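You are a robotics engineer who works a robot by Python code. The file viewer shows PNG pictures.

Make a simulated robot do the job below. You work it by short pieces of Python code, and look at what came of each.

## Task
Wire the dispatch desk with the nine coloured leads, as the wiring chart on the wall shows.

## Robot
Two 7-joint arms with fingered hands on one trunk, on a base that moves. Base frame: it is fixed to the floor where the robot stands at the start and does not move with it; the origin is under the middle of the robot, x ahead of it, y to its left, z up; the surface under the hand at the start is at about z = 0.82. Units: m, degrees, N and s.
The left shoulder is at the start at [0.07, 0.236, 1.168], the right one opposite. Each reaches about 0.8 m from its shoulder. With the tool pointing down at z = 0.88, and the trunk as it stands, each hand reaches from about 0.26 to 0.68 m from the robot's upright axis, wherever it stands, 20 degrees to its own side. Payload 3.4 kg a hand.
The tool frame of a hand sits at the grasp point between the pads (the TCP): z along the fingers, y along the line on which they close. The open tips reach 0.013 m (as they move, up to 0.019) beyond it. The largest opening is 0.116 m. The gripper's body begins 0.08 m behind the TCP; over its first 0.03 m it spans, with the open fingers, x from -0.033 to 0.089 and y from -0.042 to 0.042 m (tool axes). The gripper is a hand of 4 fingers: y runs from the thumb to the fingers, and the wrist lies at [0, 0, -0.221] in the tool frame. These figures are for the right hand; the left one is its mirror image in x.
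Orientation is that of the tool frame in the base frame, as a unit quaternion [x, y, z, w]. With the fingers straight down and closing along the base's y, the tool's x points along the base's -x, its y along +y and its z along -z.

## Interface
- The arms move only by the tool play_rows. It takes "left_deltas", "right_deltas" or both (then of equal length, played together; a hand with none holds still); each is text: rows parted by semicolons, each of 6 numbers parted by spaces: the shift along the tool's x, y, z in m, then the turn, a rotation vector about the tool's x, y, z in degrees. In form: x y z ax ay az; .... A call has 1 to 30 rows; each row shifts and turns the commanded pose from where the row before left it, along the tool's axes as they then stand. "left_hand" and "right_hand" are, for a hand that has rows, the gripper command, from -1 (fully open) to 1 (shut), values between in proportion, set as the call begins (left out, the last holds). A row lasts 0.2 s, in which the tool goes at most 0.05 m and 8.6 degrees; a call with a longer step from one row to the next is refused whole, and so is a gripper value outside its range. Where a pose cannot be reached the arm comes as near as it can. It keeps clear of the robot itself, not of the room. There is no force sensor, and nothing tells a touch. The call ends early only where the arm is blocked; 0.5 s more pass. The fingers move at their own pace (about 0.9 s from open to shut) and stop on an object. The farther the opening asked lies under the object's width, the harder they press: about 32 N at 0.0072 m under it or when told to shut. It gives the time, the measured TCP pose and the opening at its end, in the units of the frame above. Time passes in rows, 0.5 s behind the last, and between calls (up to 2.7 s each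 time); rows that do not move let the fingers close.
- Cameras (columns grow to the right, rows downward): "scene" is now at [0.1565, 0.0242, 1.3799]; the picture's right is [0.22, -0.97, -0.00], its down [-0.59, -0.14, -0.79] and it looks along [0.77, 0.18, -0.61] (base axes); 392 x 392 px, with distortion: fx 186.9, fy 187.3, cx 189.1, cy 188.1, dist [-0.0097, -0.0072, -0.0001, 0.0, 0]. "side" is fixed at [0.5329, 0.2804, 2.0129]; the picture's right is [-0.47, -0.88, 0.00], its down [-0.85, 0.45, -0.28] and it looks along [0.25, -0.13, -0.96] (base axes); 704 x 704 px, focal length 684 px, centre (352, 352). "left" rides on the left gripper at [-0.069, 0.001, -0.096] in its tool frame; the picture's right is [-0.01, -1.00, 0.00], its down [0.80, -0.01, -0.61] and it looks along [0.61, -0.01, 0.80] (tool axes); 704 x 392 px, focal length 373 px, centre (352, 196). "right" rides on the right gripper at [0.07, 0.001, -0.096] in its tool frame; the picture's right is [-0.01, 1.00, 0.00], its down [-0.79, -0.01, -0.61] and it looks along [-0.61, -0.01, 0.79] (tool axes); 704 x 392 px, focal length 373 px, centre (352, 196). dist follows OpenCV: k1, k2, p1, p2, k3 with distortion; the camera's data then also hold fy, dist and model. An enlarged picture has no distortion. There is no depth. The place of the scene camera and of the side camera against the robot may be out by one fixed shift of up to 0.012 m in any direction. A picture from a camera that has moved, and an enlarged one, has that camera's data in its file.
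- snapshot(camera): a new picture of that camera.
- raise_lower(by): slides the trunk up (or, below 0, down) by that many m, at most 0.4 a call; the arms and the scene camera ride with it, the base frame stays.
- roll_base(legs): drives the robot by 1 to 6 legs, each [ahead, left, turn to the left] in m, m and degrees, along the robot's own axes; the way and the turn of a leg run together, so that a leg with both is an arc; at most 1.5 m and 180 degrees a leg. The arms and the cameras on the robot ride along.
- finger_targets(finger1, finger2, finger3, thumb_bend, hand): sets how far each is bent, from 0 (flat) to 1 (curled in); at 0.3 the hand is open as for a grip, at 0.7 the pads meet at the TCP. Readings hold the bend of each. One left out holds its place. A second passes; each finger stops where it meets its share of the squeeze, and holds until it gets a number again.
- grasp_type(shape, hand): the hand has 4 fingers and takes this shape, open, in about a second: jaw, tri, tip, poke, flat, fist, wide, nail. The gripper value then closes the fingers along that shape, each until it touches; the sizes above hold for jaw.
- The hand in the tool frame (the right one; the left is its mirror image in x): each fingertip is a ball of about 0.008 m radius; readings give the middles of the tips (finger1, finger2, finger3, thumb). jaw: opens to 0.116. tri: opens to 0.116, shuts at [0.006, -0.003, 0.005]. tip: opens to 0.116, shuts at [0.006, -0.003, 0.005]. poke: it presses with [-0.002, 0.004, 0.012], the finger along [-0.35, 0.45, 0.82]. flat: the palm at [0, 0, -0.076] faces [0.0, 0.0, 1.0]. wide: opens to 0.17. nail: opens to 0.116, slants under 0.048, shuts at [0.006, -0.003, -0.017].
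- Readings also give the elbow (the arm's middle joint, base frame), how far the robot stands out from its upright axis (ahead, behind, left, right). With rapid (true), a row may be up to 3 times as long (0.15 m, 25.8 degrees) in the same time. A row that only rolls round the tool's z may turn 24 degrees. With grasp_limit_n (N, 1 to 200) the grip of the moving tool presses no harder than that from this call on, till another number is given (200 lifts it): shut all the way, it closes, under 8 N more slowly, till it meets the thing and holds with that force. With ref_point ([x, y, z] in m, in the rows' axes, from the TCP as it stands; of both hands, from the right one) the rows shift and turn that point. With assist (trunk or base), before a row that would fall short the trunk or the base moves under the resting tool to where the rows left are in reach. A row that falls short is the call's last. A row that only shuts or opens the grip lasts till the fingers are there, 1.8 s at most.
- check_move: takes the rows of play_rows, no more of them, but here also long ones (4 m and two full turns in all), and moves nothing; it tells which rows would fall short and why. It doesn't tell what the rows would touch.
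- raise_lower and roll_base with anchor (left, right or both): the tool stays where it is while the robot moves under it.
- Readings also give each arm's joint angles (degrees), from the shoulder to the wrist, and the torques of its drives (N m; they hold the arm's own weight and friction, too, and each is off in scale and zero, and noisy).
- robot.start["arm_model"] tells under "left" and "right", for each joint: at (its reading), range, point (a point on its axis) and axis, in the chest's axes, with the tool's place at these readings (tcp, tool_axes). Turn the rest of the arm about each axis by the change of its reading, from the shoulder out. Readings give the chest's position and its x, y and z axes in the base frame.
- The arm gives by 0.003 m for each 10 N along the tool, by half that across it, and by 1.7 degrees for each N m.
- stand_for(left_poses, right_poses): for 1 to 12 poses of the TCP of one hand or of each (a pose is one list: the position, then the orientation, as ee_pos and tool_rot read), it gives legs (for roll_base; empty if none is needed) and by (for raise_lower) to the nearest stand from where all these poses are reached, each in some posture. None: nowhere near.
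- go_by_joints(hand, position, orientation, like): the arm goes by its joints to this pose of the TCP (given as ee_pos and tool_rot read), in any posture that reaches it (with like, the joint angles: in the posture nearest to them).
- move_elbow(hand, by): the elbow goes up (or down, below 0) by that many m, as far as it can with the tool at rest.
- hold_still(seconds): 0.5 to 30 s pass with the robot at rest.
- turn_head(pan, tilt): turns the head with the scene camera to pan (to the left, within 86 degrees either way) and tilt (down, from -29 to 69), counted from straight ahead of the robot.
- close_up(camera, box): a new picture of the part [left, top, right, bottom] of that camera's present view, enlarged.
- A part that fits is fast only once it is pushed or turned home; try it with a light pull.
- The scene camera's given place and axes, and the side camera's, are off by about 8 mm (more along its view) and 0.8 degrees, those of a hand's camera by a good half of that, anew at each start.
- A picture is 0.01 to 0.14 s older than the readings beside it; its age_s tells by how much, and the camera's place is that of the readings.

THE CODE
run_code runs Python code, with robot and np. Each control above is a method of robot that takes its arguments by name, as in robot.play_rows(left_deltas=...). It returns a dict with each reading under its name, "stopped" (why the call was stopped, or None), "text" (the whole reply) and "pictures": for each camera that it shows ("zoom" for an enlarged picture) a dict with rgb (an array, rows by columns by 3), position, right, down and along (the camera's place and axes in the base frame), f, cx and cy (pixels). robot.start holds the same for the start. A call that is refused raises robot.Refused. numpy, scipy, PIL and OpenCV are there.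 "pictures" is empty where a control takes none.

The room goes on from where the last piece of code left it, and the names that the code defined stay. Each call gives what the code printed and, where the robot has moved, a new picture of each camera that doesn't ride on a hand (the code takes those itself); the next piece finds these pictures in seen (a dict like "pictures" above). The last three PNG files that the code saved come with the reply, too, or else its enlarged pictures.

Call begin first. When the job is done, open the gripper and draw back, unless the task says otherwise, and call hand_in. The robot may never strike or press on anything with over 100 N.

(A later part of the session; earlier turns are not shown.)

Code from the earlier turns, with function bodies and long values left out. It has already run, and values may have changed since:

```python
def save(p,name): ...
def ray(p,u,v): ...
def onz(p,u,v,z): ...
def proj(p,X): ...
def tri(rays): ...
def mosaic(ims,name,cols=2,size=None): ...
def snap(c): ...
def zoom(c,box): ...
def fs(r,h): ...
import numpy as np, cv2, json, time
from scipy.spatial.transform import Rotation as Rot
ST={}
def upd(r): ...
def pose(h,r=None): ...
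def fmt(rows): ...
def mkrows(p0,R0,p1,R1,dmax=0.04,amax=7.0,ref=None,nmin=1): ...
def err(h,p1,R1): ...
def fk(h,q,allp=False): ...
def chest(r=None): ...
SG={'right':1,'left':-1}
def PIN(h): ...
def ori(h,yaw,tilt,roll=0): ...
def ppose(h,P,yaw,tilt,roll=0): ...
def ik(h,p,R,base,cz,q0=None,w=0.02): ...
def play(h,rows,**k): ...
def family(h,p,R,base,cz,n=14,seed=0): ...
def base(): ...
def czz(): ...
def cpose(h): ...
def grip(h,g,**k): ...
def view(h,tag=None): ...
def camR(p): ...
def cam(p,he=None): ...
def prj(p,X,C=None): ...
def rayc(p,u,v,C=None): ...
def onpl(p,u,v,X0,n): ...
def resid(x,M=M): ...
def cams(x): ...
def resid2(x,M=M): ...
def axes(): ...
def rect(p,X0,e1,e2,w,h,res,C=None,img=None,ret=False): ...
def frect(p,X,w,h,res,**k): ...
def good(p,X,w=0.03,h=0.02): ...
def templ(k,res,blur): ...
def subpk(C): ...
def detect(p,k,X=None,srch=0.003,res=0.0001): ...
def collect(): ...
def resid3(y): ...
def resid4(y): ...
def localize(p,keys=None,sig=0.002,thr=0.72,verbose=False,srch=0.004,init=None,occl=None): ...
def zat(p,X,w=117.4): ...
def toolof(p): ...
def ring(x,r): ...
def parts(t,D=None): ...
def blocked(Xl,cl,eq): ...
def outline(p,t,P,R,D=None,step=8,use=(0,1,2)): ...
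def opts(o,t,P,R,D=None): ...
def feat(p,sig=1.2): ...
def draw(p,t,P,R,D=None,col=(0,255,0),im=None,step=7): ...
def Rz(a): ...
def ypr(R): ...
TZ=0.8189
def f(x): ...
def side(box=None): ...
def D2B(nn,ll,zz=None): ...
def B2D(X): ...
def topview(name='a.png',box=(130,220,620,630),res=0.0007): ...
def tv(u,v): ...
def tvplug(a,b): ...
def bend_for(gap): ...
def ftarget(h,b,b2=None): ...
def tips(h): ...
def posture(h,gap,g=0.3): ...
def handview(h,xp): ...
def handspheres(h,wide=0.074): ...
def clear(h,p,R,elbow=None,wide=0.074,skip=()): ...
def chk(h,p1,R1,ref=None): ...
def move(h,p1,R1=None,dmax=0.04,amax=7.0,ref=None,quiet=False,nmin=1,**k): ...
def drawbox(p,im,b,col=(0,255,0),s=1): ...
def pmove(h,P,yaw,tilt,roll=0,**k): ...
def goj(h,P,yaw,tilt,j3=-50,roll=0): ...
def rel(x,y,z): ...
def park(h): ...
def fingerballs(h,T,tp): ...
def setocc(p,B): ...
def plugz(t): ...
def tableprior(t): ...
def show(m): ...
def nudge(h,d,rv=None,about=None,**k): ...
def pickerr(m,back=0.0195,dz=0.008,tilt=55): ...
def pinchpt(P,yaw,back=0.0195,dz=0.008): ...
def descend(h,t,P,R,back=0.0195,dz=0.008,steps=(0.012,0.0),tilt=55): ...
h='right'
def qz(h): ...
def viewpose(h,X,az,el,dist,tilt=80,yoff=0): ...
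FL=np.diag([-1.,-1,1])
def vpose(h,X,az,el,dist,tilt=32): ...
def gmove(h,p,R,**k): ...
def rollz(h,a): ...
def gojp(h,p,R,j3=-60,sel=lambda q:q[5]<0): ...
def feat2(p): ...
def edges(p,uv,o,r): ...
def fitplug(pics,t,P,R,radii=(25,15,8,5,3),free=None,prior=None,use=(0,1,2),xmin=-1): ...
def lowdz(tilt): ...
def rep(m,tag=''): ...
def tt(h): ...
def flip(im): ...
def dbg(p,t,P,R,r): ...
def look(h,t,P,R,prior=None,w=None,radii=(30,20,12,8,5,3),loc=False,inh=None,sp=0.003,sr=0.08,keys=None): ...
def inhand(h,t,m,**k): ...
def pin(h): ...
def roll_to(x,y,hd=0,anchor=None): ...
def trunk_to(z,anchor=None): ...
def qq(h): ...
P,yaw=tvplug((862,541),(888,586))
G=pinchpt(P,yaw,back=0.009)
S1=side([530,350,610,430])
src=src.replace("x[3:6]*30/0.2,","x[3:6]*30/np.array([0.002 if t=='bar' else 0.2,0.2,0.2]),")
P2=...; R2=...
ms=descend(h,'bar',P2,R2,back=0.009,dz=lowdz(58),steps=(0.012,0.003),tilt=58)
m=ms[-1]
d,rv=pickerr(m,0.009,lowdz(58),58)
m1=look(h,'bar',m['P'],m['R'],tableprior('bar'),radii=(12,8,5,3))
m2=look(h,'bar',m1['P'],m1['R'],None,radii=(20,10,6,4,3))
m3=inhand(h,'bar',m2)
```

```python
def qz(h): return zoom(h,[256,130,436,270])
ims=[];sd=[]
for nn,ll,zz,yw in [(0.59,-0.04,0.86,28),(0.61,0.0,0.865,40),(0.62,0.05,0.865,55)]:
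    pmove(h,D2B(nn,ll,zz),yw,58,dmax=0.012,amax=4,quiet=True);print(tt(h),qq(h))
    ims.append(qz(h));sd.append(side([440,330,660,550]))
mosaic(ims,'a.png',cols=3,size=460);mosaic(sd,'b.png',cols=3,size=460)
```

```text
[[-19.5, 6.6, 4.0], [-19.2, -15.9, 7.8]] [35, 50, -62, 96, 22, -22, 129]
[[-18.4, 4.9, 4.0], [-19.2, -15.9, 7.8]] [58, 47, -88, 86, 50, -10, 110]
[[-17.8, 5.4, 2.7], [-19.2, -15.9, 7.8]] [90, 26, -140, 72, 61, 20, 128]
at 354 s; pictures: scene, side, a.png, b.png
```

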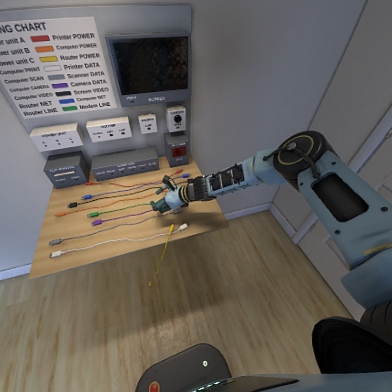

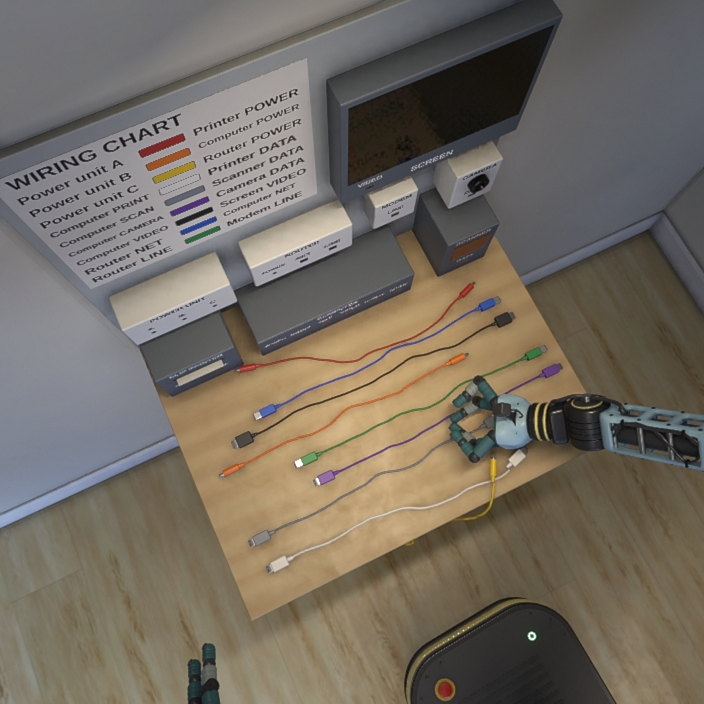

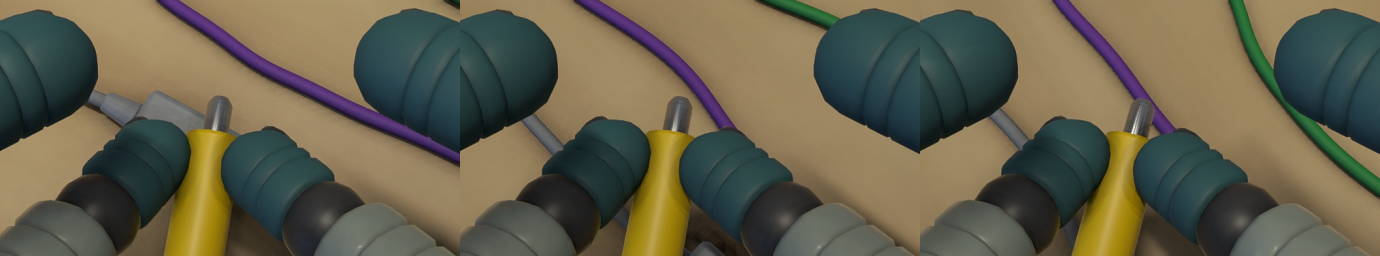

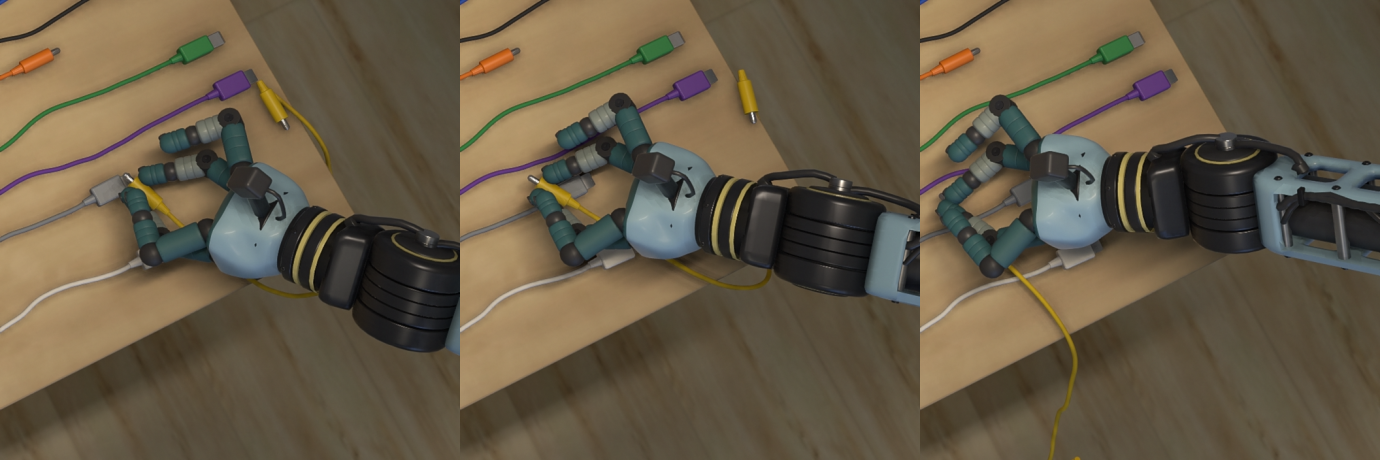

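```python
S1=side([435,430,552,547]);save(S1,'a.png');S2=zoom('scene',[130,205,220,295]);save(S2,'b.png')
save(snap('right'),'c.png')
print(onpl(S1,(493-435)*6.017,(460-430)*6.017,[0,0,0.826],[0,0,1]))
```

```text
[ 0.5387 -0.0135  0.826 ]
at 358 s; pictures: a.png, b.png, c.png
```

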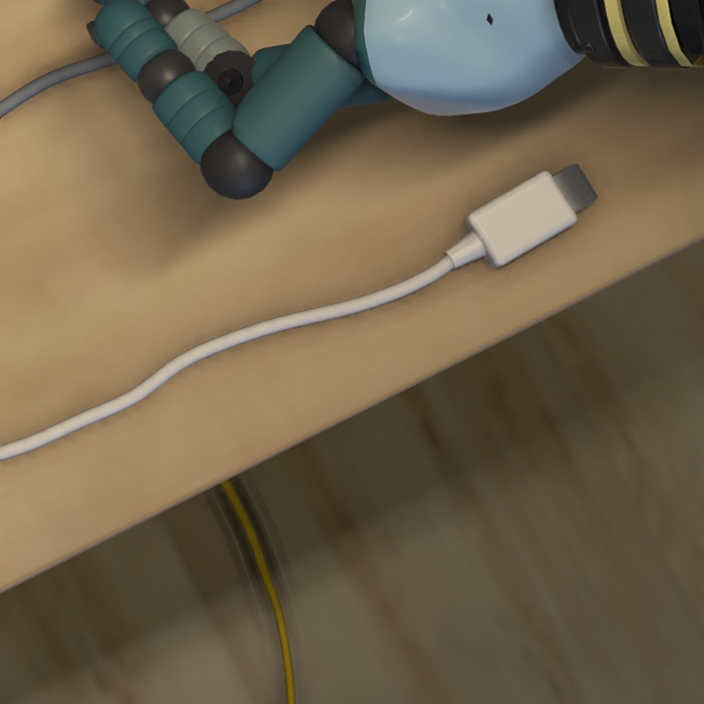

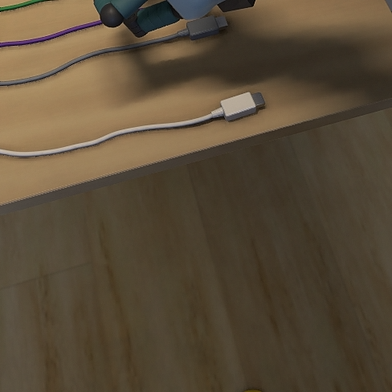

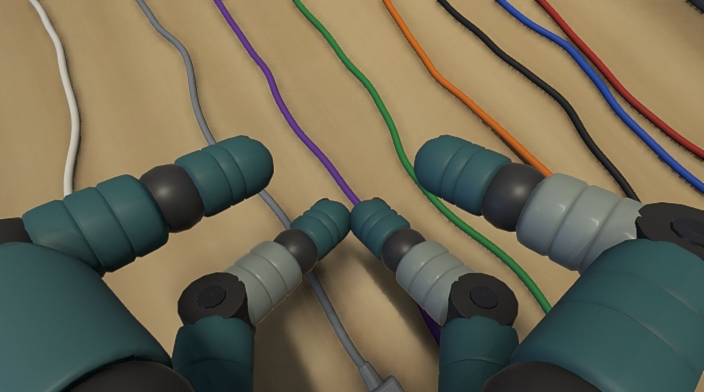

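```python
nudge(h,np.array([-0.02,-0.05,0.14]),dmax=0.03,quiet=False)
roll_to(-0.2,0.10)
upd(robot.turn_head(pan=0,tilt=55))
s=snap('scene');save(zoom('scene',[130,150,290,310]),'a.png');save(side([330,470,560,700]),'b.png')
topview('c.png',box=(150,220,660,660))
```

```text
right err mm [-0.7 -0.5  1.6] deg [ 0.1 -0.   0.2] q [118, 40, -148, 94, 37, 17, 155] elbow [ 0.28 -0.3   1.32]
base (-0.2032, 0.0999, 0.8) None
at 363 s; pictures: scene, side, a.png, b.png, c.png
```

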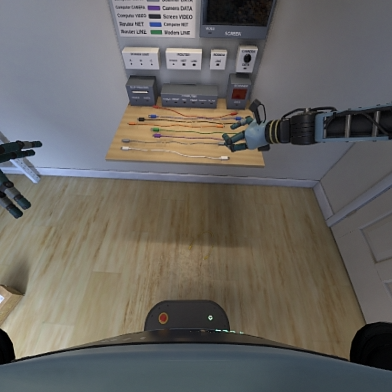

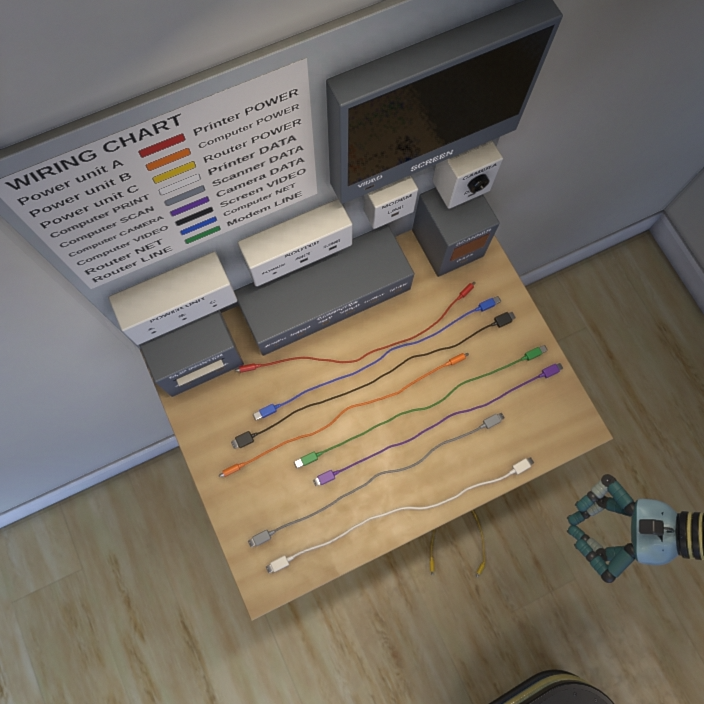

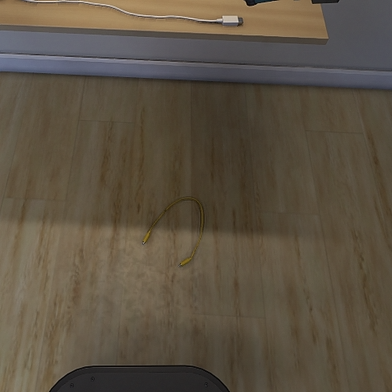

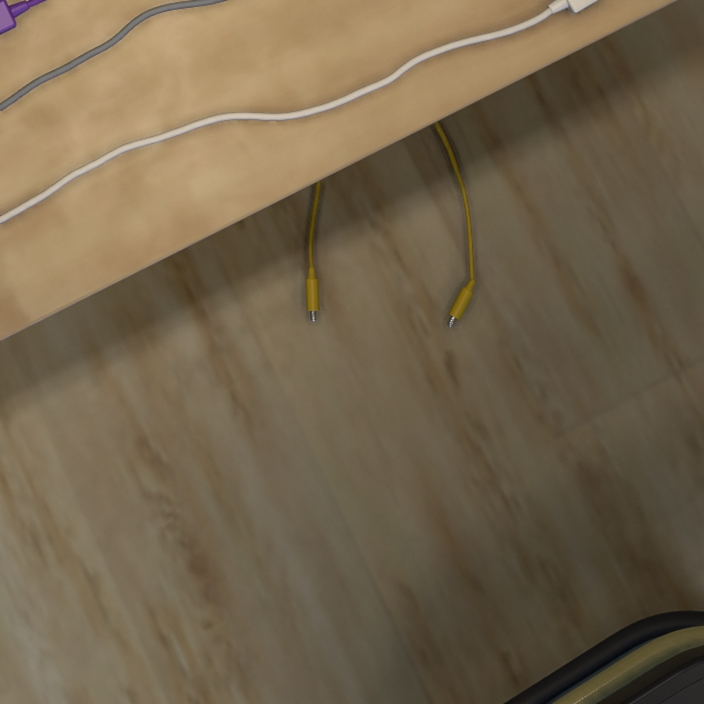

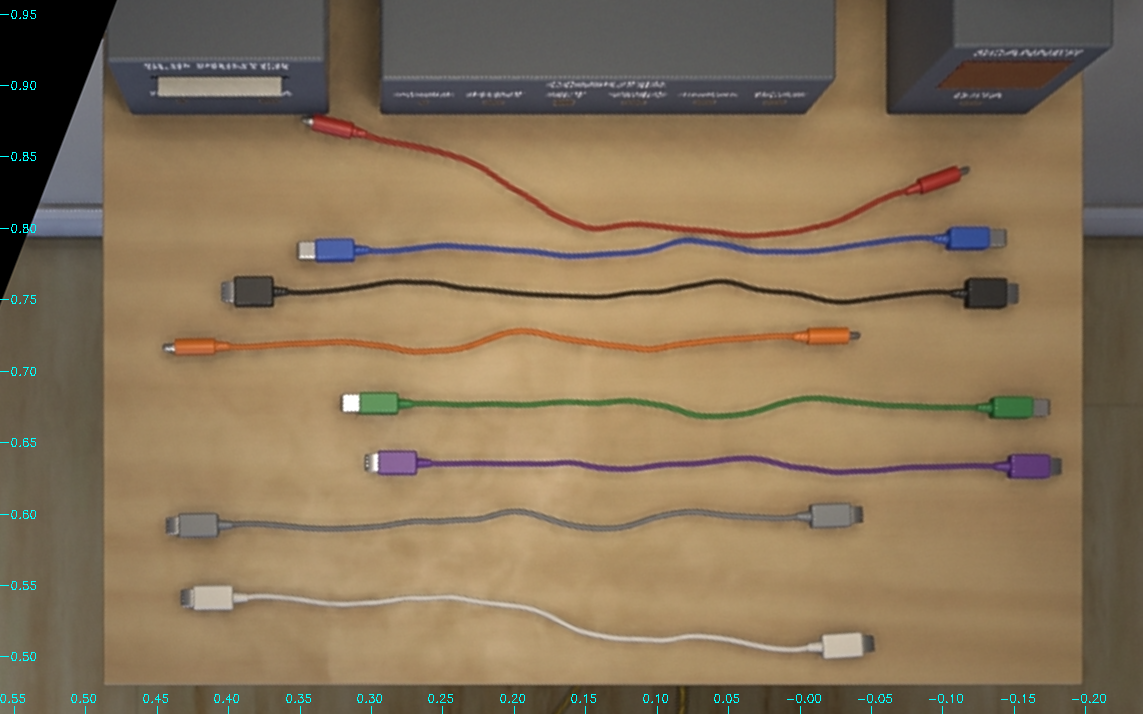

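```python
Sz=side([330,470,560,700])
def flo(p,a,b):
    P=onpl(p,*a,[0,0,0.006],[0,0,1]);Q=onpl(p,*b,[0,0,0.006],[0,0,1]);return P,float(np.degrees(np.arctan2(*(P-Q)[[1,0]])))
Y1=flo(Sz,(313,309),(311,265));Y2=flo(Sz,(455,316),(472,281));print(Y1,Y2)
roll_to(-0.25,0.15)
gojp('right',rel(0.42,-0.15,1.0),ori('right',0,0),j3=-70,sel=lambda q:q[5]<0)
gojp('left',rel(0.42,0.25,1.0),ori('left',-50,30)@FL,j3=-60,sel=lambda q:q[5]<0)
trunk_to(0.86);trunk_to(0.52)
print(ST['text'])
```

```text
(array([0.3595, 0.0935, 0.006 ]), 152.7335521822119) (array([ 0.2931, -0.0177,  0.006 ]), 122.49927498945124)
base (-0.251, 0.1506, 0.9) None
right goj None [69, 46, -70, 116, 79, -100, 157] [-0.2  0.1  0.8] [ 0.02 -0.26  1.17]
left goj None [35, 89, -44, 130, 90, -55, -102] [-1.   0.6 -0.7] [-0.16  0.66  1.23]
clock: 379.6
left_ee_pos: [0.1656, 0.4065, 0.2865]
left_tool_rot: [0.875, -0.409, 0.232, 0.109]
left_gripper_width: 0.1698
left_shape: wide
left_bend: [0.0, 0.0, 0.0, 0.0]
left_fingertips: [[-0.0194, 0.094, -0.014], [0.0197, 0.0944, -0.0139], [0.019, -0.0933, -0.0138], [-0.0192, -0.0951, -0.0133]]
left_joint angles: [40.3, 89.3, -48.6, 129.9, 90.6, -54.7, -102.7]
left_joint torques: [5.59, 5.05, 5.95, 0.34, -0.13, 0.38, 0.03]
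left_elbow: [-0.1544, 0.6646, 0.5173]
right_ee_pos: [0.1705, 0.0069, 0.2863]
right_tool_rot: [1.0, -0.001, 0.002, 0.002]
right_gripper_width: 0.0379
right_shape: fingers
right_bend: [0.6, 0.69, 0.71, 0.48]
right_fingertips: [[0.0192, 0.0257, -0.0164], [-0.0184, 0.0089, 0.0052], [-0.0191, -0.0062, 0.0057], [0.019, -0.0261, -0.0159]]
right_joint angles: [69.4, 45.9, -69.6, 115.7, 79.1, -100.8, 157.2]
right_joint torques: [10.21, 2.64, 6.2, 3.16, -0.3, 0.27, 0.13]
right_elbow: [0.022, -0.2594, 0.4569]
trunk travel left (down, up): [-0.027, 0.913]
robot x, y, heading: [-0.251, 0.1506, 0.9]
stands out: [0.513, 0.263, 0.575, 0.483]
chest position: [-0.2476, 0.1515, 0.5203]
chest axes: [[0.9999, 0.0157, -0.0021], [-0.0157, 0.9999, -0.0006], [0.0021, 0.0006, 1.0]]
head pan, tilt: [0.0, 54.9]
at 380 s; pictures: scene, side, 524_zoom.png
```

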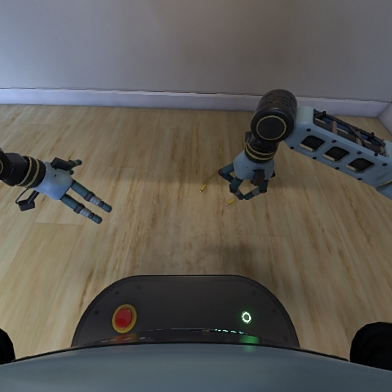

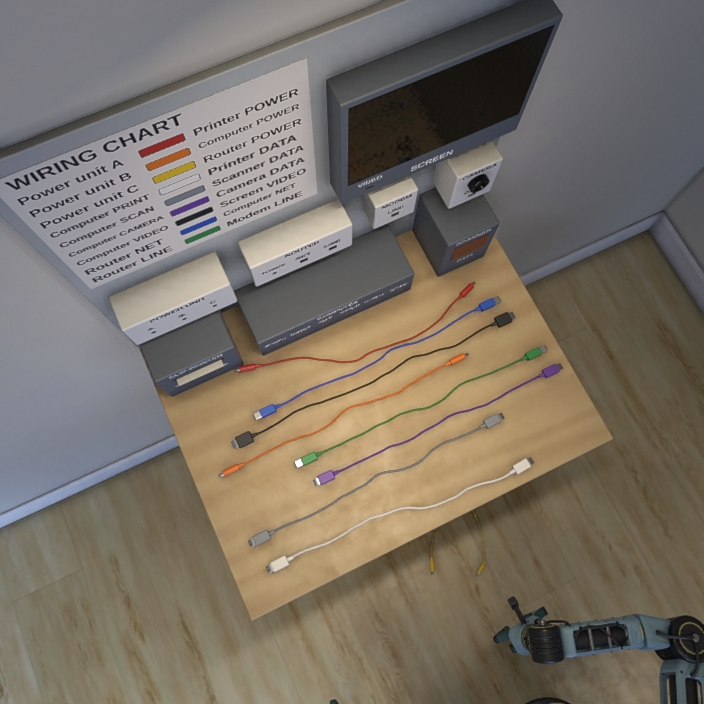

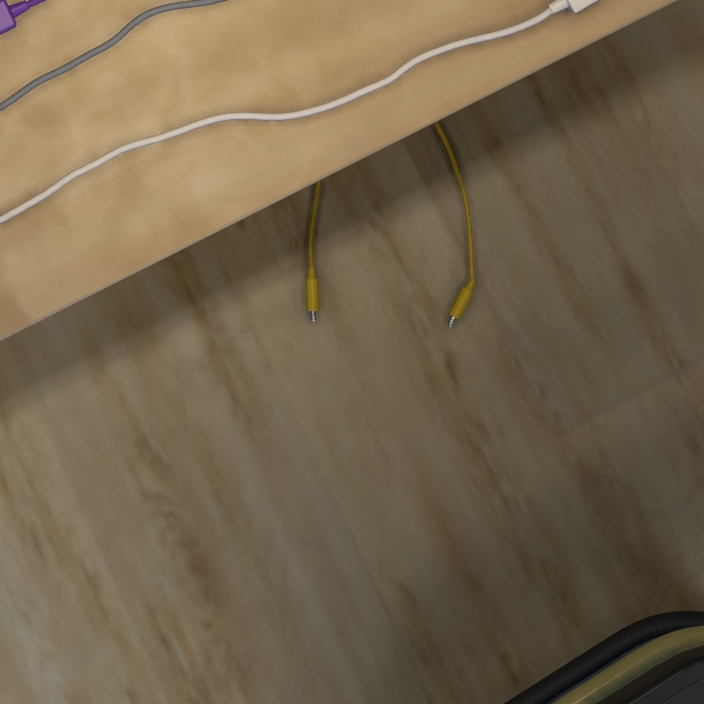

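```python
TZ_DESK=TZ;TZ=0.0
roll_to(-0.08,0.17)
P,yaw=Y1;G=pinchpt(P,yaw,dz=0.0105)
p,R=ppose('right',G+[0,0,0.1],yaw-180,0)
for q,mm,el in family('right',*ppose('right',G,yaw-180,0),base(),czz(),n=8): print('   ',q.round(0),round(mm),el.round(2))
pv,Rv=vpose('left',G,-60,12,0.24,tilt=36);print(pv)
for q,mm,el in family('left',pv,Rv,base(),czz(),n=8): print('   ',q.round(0),round(mm),el.round(2))
```

```text
base (-0.0749, 0.1717, 1.1) None
    [  78.   14. -130.   70.  -87.   46.   -2.] 17 [ 0.26 -0.1   0.45]
    [  67.   20. -111.   70. -103.   56.   -3.] 36 [ 0.24 -0.13  0.41]
    [  56.   22.  -93.   70. -116.   66.   -7.] 45 [ 0.22 -0.14  0.37]
    [  44.   21.  -74.   70. -129.   74.  -12.] 35 [ 0.19 -0.13  0.34]
    [ 44.  21. -74.  70.  51. -74. 168.] 4 [ 0.19 -0.13  0.34]
    [  33.   16.  -56.   70. -144.   81.  -20.] 20 [ 0.16 -0.11  0.31]
    [ 33.  16. -56.  70.  36. -81. 160.] 12 [ 0.16 -0.11  0.31]
    [  24.    7.  -37.   70. -160.   87.  -30.] 4 [ 0.13 -0.08  0.28]
    [ 24.   7. -37.  70.  20. -87. 150.] 22 [ 0.13 -0.08  0.28]
    [ 18.  -5. -19.  70.   1. -89. 138.] 18 [ 0.11 -0.03  0.27]
    [ 15. -19.   0.  70. 162.  87. -55.] 2 [0.1  0.03 0.28]
    [ 15. -19.   0.  70. -18. -87. 125.] 4 [0.1  0.03 0.28]
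[0.3157 0.1903 0.0239]
    [  70.   27. -130.   97.    9.  -22.  -19.] 17 [0.22 0.52 0.42]
    [  56.   34. -111.   98. -156.   26.  130.] 8 [0.18 0.54 0.38]
    [  56.   34. -111.   97.   24.  -26.  -50.] 36 [0.18 0.54 0.38]
    [  41.   37.  -93.   98. -148.   32.  109.] 16 [0.14 0.55 0.34]
    [ 41.  37. -93.  97.  32. -32. -71.] 47 [0.14 0.55 0.34]
    [  26.   35.  -74.   98. -146.   38.   93.] 18 [0.1  0.55 0.31]
    [ 26.  35. -74.  97.  34. -38. -87.] 47 [0.1  0.55 0.31]
    [  11.   30.  -56.   98. -146.   45.   77.] 18 [0.06 0.52 0.28]
    [  11.   30.  -56.   97.   34.  -45. -103.] 47 [0.06 0.52 0.28]
    [  -2.   18.  -37.   98. -150.   53.   60.] 14 [0.01 0.48 0.26]
    [  -2.   18.  -37.   97.   30.  -53. -120.] 41 [0.01 0.48 0.26]
    [ -12.   -1.  -19.   98. -158.   62.   39.] 6 [-0.04  0.39  0.25]
    [ -12.   -1.  -19.   97.   22.  -61. -141.] 22 [-0.04  0.39  0.25]
at 381 s; pictures: scene, side
```

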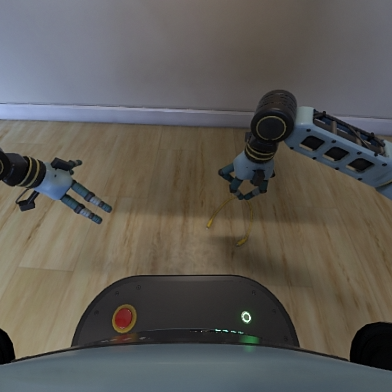

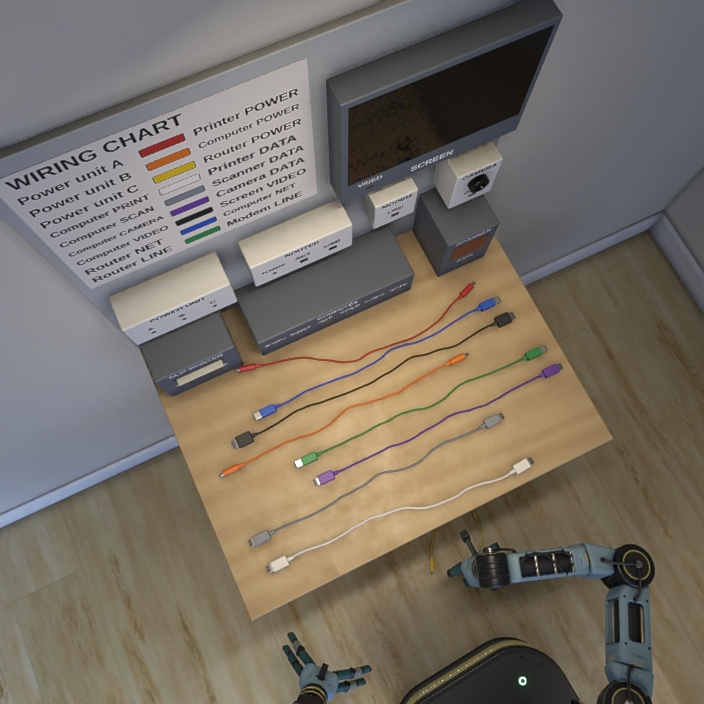

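```python
PINJ=PIN
def PIN(h): return np.array([-0.019*SG[h],0,PZ[h]])
PZ={'right':-0.018,'left':0.005}
upd(robot.grasp_type(shape='nail',hand='right'));grip('right',0.6);print(tips('right'))
p,R=ppose('right',G+[0,0,0.18],yaw-180,0)
gojp('right',p,R,j3=-85,sel=lambda q:q[5]>0)
pmove('right',G+[0,0,0.04],yaw-180,0)
pv,Rv=vpose('left',G,-55,14,0.25,tilt=36)
gmove('left',pv+[0,0.02,0.08],Rv);gmove('left',pv,Rv,dmax=0.02)
m=look('right','bar',P,Rz(yaw),lambda P,R:[(P[2]-0.006)/0.002,R[2,0]/0.01],radii=(50,40,30,20,12,8,5,3),w=260);rep(m)
V=view('left')
mosaic([m['A'],show(m),flip(V['rgb']),flip(zat(V,G,w=160)['rgb'])],'a.png')
```

```text
[[ 0.0187  0.0198 -0.0175]
 [-0.0186  0.0192 -0.0174]
 [-0.0191 -0.0201 -0.0178]
 [ 0.0179 -0.0192 -0.017 ]]
right goj None [70, 32, -87, 94, -107, 83, 0] [-0.1 -0.7 -0.8] [ 0.23 -0.18  0.44]
right err mm [-0.2 -0.4  0.4] deg [-0.1 -0.2 -0.1] q [58, 23, -93, 74, -115, 68, -6] elbow [ 0.22 -0.14  0.38]
left err mm [-0.8 -0.5  0.7] deg [-0.   0.1 -0.1] q [26, 45, -68, 119, 32, -51, -76] elbow [0.09 0.59 0.34]
left err mm [-2.   0.2 -1.7] deg [-0.1  0.1  0.1] q [22, 36, -72, 103, 26, -42, -78] elbow [0.09 0.55 0.3 ]
 q [0.75] P [0.3545 0.0954 0.0036] ypr [152.3   -0.26   0.  ] | in hand [ 31.33  -0.78 -41.86] [178.74  63.95  -1.04]
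at 395 s; pictures: scene, side, a.png
```

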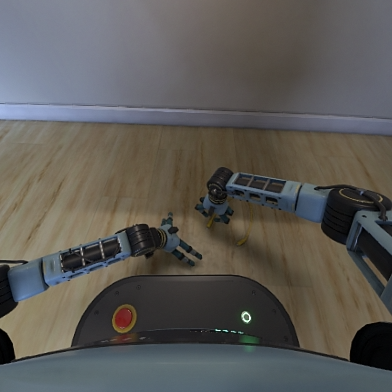

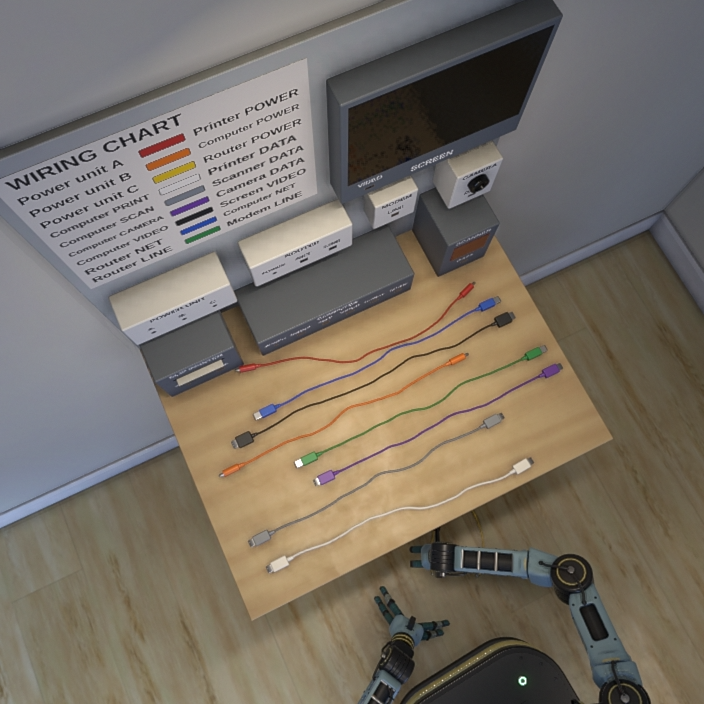

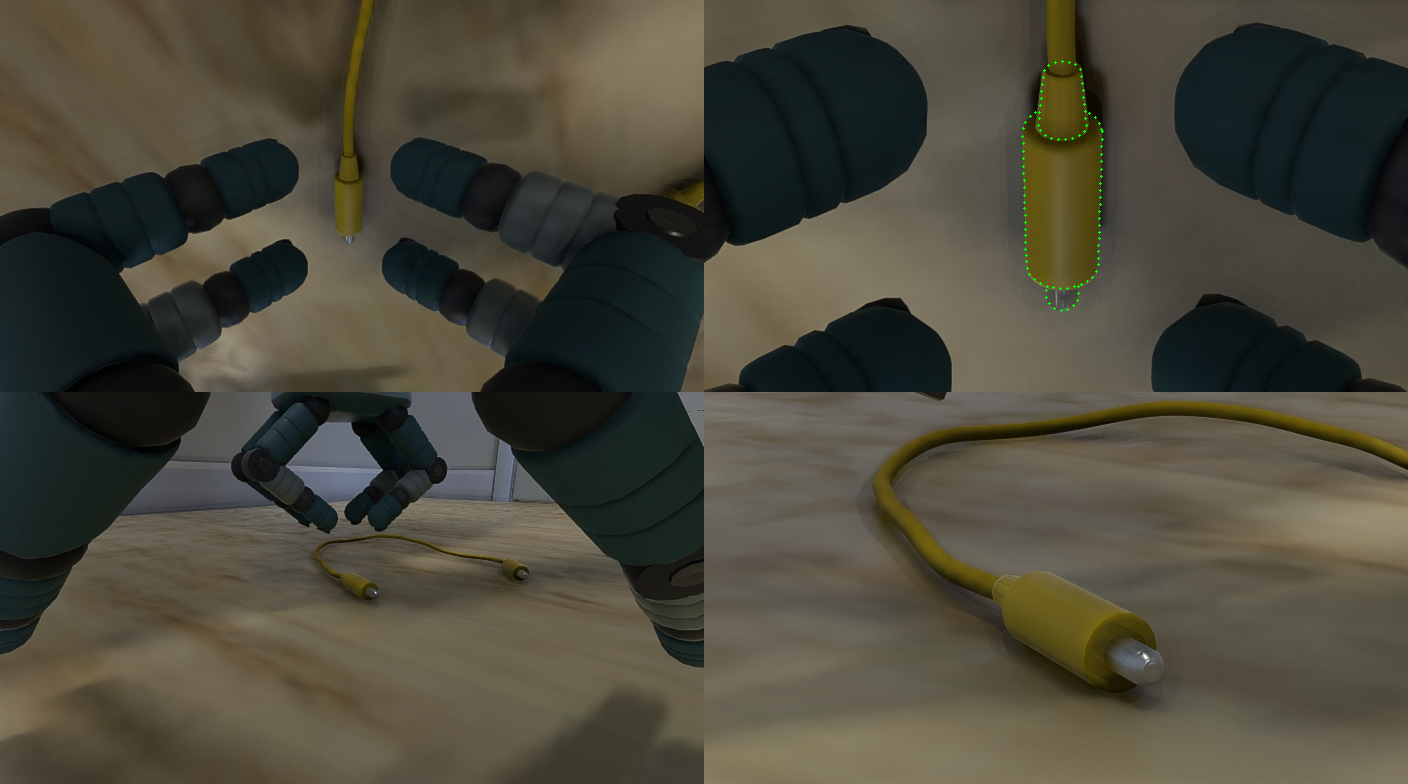

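```python
lib=r'''
def rel_pinch(m):
    """pinch point in the plug's frame (mm): back, sideways, above"""
    h=m['h'];tp=np.array(m['A']['tips']);c=(tp[1]+tp[2])/2;c[0]=-0.019*SG[h]
    x=m['Rt'][:,0];y=np.array([0,1.,0]);y=y-x*(x@y);y/=np.linalg.norm(y);z=np.cross(x,y);z=-z*np.sign(z[2]) if abs(z[2])>0.15 else z*np.sign(z[0]*SG[h])
    d=c-m['Pt'];return np.round(np.array([-d@x,d@y,d@z])*1000,2)
def rp(m,tag=''): print(tag,'q',m['q'],'P',m['P'],'ypr',ypr(m['R']),'pinch back/side/above',rel_pinch(m),'tips',np.round(np.array(m['A']['tips'])[1:3,1:]*1000,1).tolist())
'''
open('lib22.py','w').write(lib); exec(lib)
flat=lambda P,R:[R[2,0]/0.01]
def goover(m,hz,back=0.0195):
    p,R=m['T'];yw=ypr(m['R'])[0];G=m['P']-back*Rz(yw)[:,0]+[0,0,hz]
    nudge('right',G-(p+R@PIN('right')),Rot.from_matrix(ori('right',yw-180,0)@R.T).as_rotvec(),dmax=0.008)
    return look('right','bar',m['P'],m['R'],flat)
m=goover(m,0.016);rp(m)
m=goover(m,0.007);rp(m)
m=goover(m,0.0025);rp(m);print(pin('right'),ST['right_joint torques'])
Zs=[zat(V,m['P']-0.015*m['R'][:,0],w=130)]
r=grip('right',1,grasp_limit_n=5);print(tips('right'),r['right_gripper_width'])
m2=look('right','bar',m['P'],m['R'],flat);rp(m2)
Zs.append(zat(V,m['P']-0.015*m['R'][:,0],w=130))
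mosaic([show(m),show(m2)]+[flip(z['rgb']) for z in Zs],'a.png')
```

```text
q [0.74] P [0.3543 0.0951 0.005 ] ypr [152.18  -0.14   0.  ] pinch back/side/above [19.63  0.76 15.81] tips [[19.2, -17.4], [-20.1, -17.8]]
 q [0.75] P [0.3558 0.0952 0.0037] ypr [152.19  -0.32   0.01] pinch back/side/above [20.22 -0.83  6.52] tips [[19.2, -17.4], [-20.1, -17.8]]
 q [0.75] P [0.3548 0.0941 0.0039] ypr [152.2   -0.23   0.01] pinch back/side/above [19.56 -0.98  5.1 ] tips [[18.4, -17.9], [-20.1, -17.8]]
[0.3724 0.0872 0.01  ] [8.54, 1.7, 3.63, 2.42, -0.11, 0.0, 0.11]
[[ 0.0192  0.0097 -0.0174]
 [-0.0197  0.0125 -0.0182]
 [-0.019  -0.0116 -0.0185]
 [ 0.0173 -0.0092 -0.0178]] 0.0049
 q [0.67] P [0.3554 0.096  0.0049] ypr [150.92   0.14   0.01] pinch back/side/above [18.61 -0.43  4.72] tips [[10.7, -17.8], [-11.6, -18.5]]
at 402 s; pictures: scene, side, a.png
```

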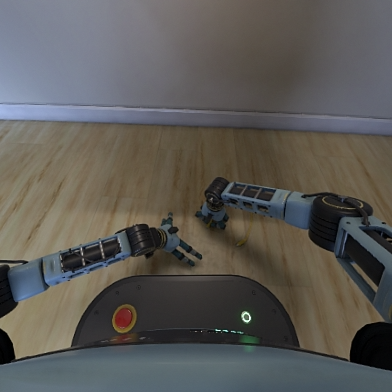

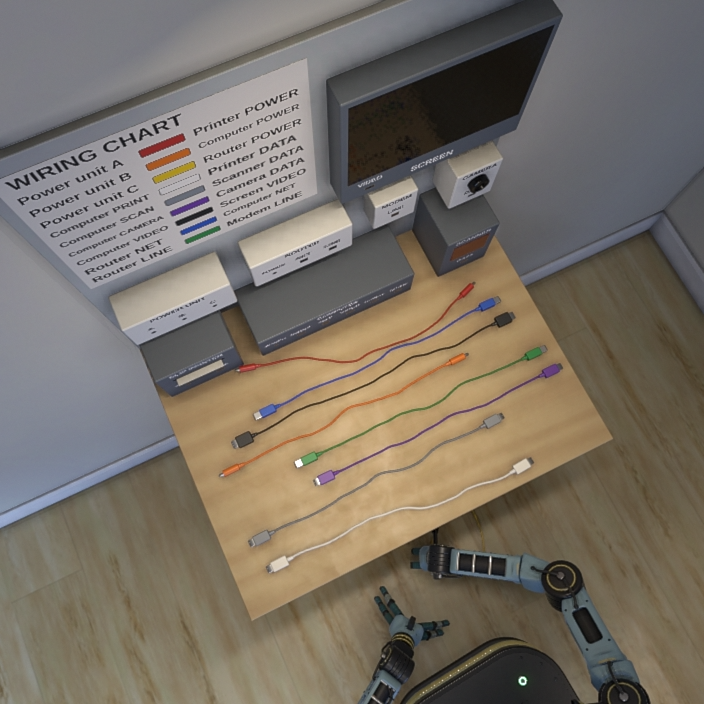

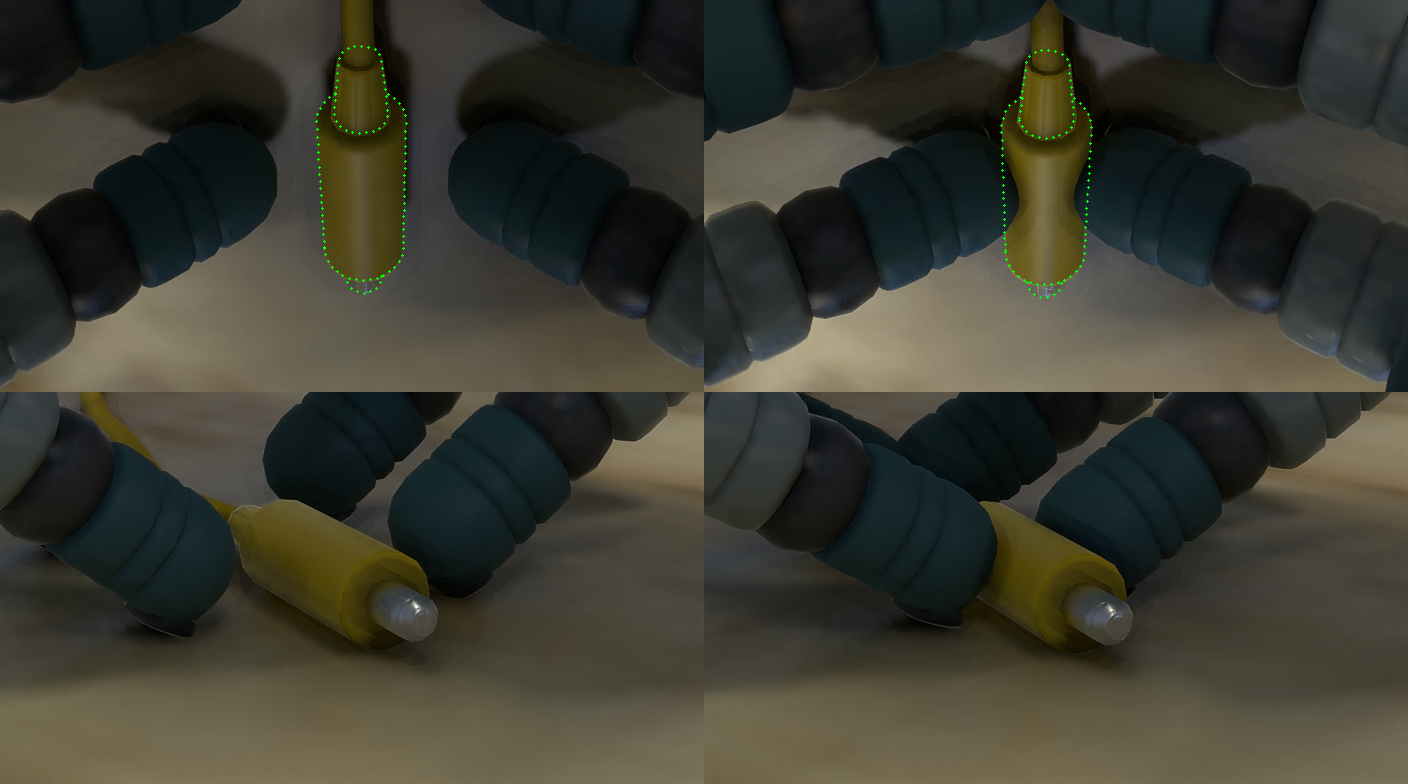

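```python
ims=[];mm=m2
for dz in (0.008,0.016,0.03,0.04):
    nudge('right',np.array([0,0,dz]),dmax=0.008)
    mm=inhand('right','bar',mm);rp(mm)
    ims.append(show(mm));ims.append(flip(zat(V,mm['P']-0.015*mm['R'][:,0],w=160)['rgb']))
    if mm['q'][0]<0.4: break
mosaic(ims,'a.png',cols=2,size=520)
```

```text
q [0.63] P [0.3547 0.0957 0.0093] ypr [150.88   0.55   0.16] pinch back/side/above [19.01 -0.57  5.7 ] tips [[10.7, -17.8], [-11.6, -18.5]]
 q [0.76] P [0.3533 0.0952 0.0251] ypr [151.04   0.39   0.1 ] pinch back/side/above [19.51 -0.54  6.12] tips [[10.7, -17.8], [-11.6, -18.5]]
 q [0.78] P [0.3545 0.0951 0.0538] ypr [150.96   0.69   0.22] pinch back/side/above [19.33 -0.55  5.98] tips [[10.7, -17.8], [-11.6, -18.5]]
 q [0.86] P [0.3553 0.096  0.0949] ypr [151.2    1.02   0.11] pinch back/side/above [18.96 -0.58  5.58] tips [[10.7, -17.8], [-11.6, -18.5]]
at 412 s; pictures: scene, side, a.png
```

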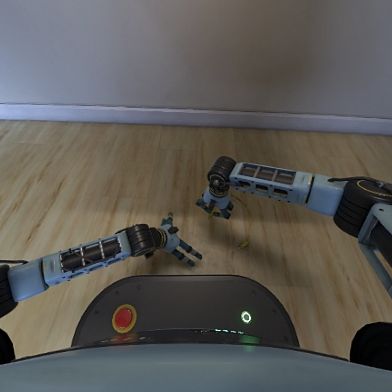

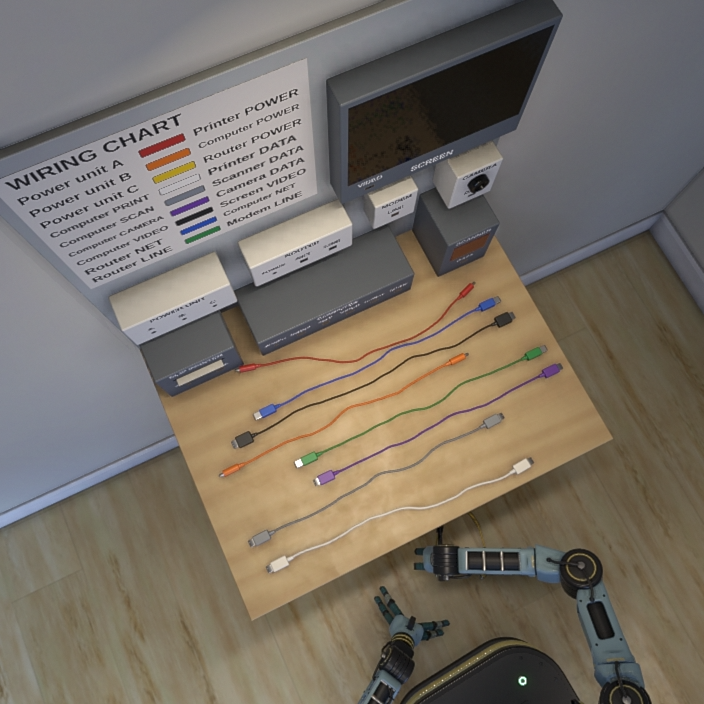

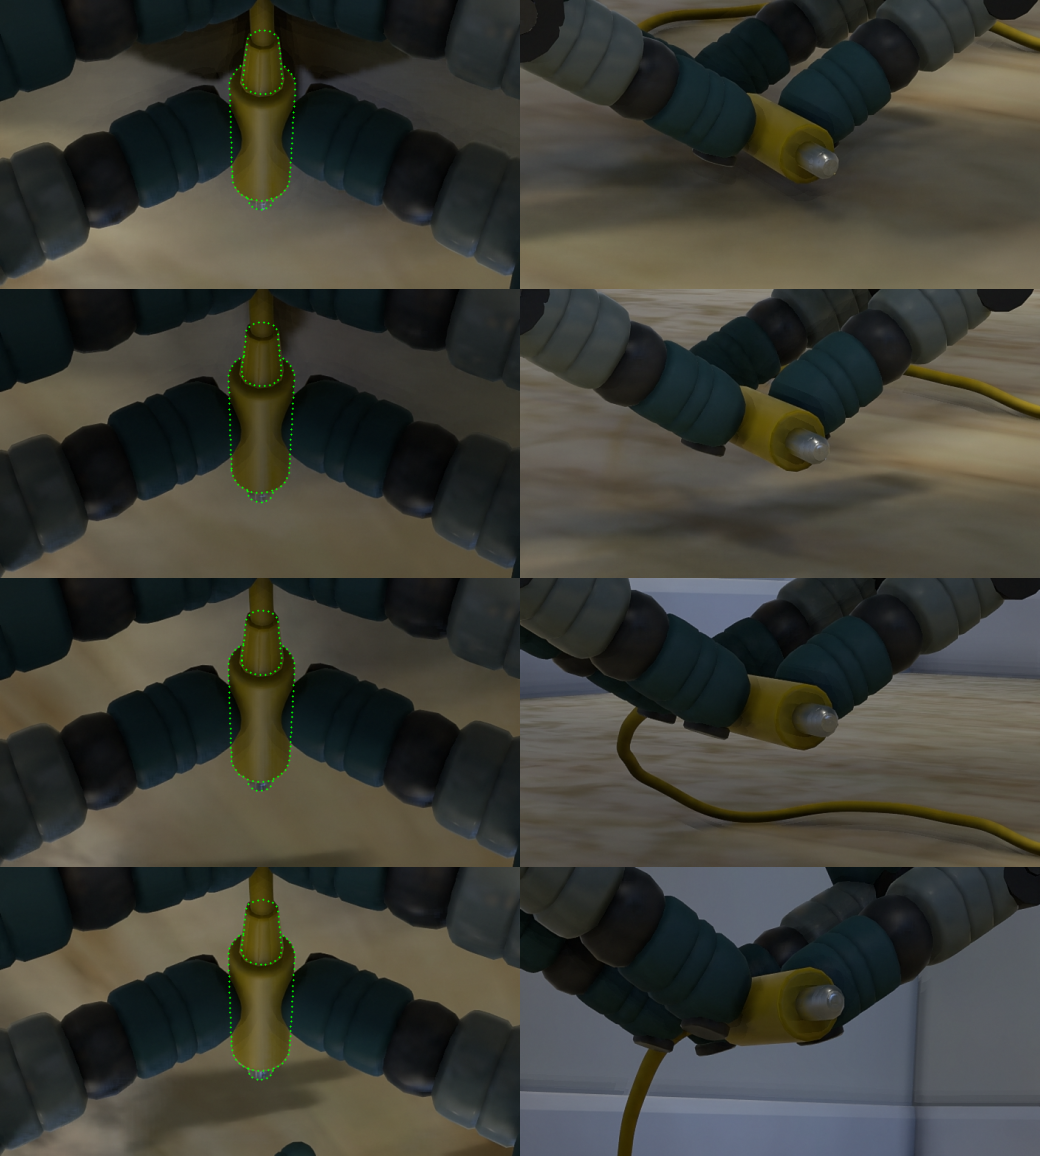

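```python
ims=[]
for dz in (0.05,0.05,0.0,0.05,0.05):
    nudge('right',np.array([0.1*dz,-0.3*dz,dz]),dmax=0.01)
    mm=inhand('right','bar',mm);rp(mm,'   ')
    upd(robot.hold_still(seconds=6))
    mm=inhand('right','bar',mm);rp(mm,str(ST['clock']))
    ims.append(show(mm))
    if mm['q'][0]<0.4 or abs(ypr(mm['R'])[1])>5 or rel_pinch(mm)[2]>6.8: break
ims.append(flip(snap('left')['rgb']))
mosaic(ims,'a.png',cols=3,size=460)
```

```text
q [0.83] P [0.3609 0.0817 0.1445] ypr [151.     1.25   0.13] pinch back/side/above [18.78 -0.57  5.44] tips [[10.7, -17.8], [-11.6, -18.5]]
420.4 q [0.83] P [0.3609 0.0817 0.1445] ypr [151.05   1.21   0.12] pinch back/side/above [18.82 -0.57  5.49] tips [[10.7, -17.8], [-11.6, -18.5]]
    q [0.84] P [0.3656 0.0665 0.1935] ypr [150.91   1.06   0.15] pinch back/side/above [19.24 -0.55  6.04] tips [[10.7, -17.8], [-11.6, -18.5]]
428.6 q [0.82] P [0.3654 0.0667 0.1932] ypr [150.94   0.92   0.17] pinch back/side/above [19.46 -0.56  6.3 ] tips [[10.7, -17.8], [-11.6, -18.5]]
    q [0.79] P [0.3653 0.0668 0.1931] ypr [150.94   0.82   0.17] pinch back/side/above [19.61 -0.55  6.49] tips [[10.7, -17.8], [-11.6, -18.5]]
435.5 q [0.8] P [0.3651 0.0669 0.1929] ypr [150.97   0.69   0.17] pinch back/side/above [19.74 -0.56  6.66] tips [[10.7, -17.8], [-11.6, -18.5]]
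    q [0.77] P [0.3717 0.051  0.2443] ypr [151.14   2.07   0.08] pinch back/side/above [18.73 -0.58  5.33] tips [[10.7, -17.8], [-11.6, -18.5]]
445.6 q [0.78] P [0.3718 0.0508 0.2444] ypr [151.17   2.12   0.08] pinch back/side/above [18.61 -0.57  5.23] tips [[10.7, -17.8], [-11.6, -18.5]]
    q [0.75] P [0.3768 0.0357 0.2932] ypr [151.14   1.85   0.04] pinch back/side/above [18.78 -0.55  5.58] tips [[10.7, -17.8], [-11.6, -18.5]]
455.8 q [0.77] P [0.3768 0.0357 0.2932] ypr [151.17   1.86   0.03] pinch back/side/above [18.78  0.04  5.48] tips [[10.7, -17.8], [-10.4, -18.3]]
at 457 s; pictures: scene, side, a.png
```

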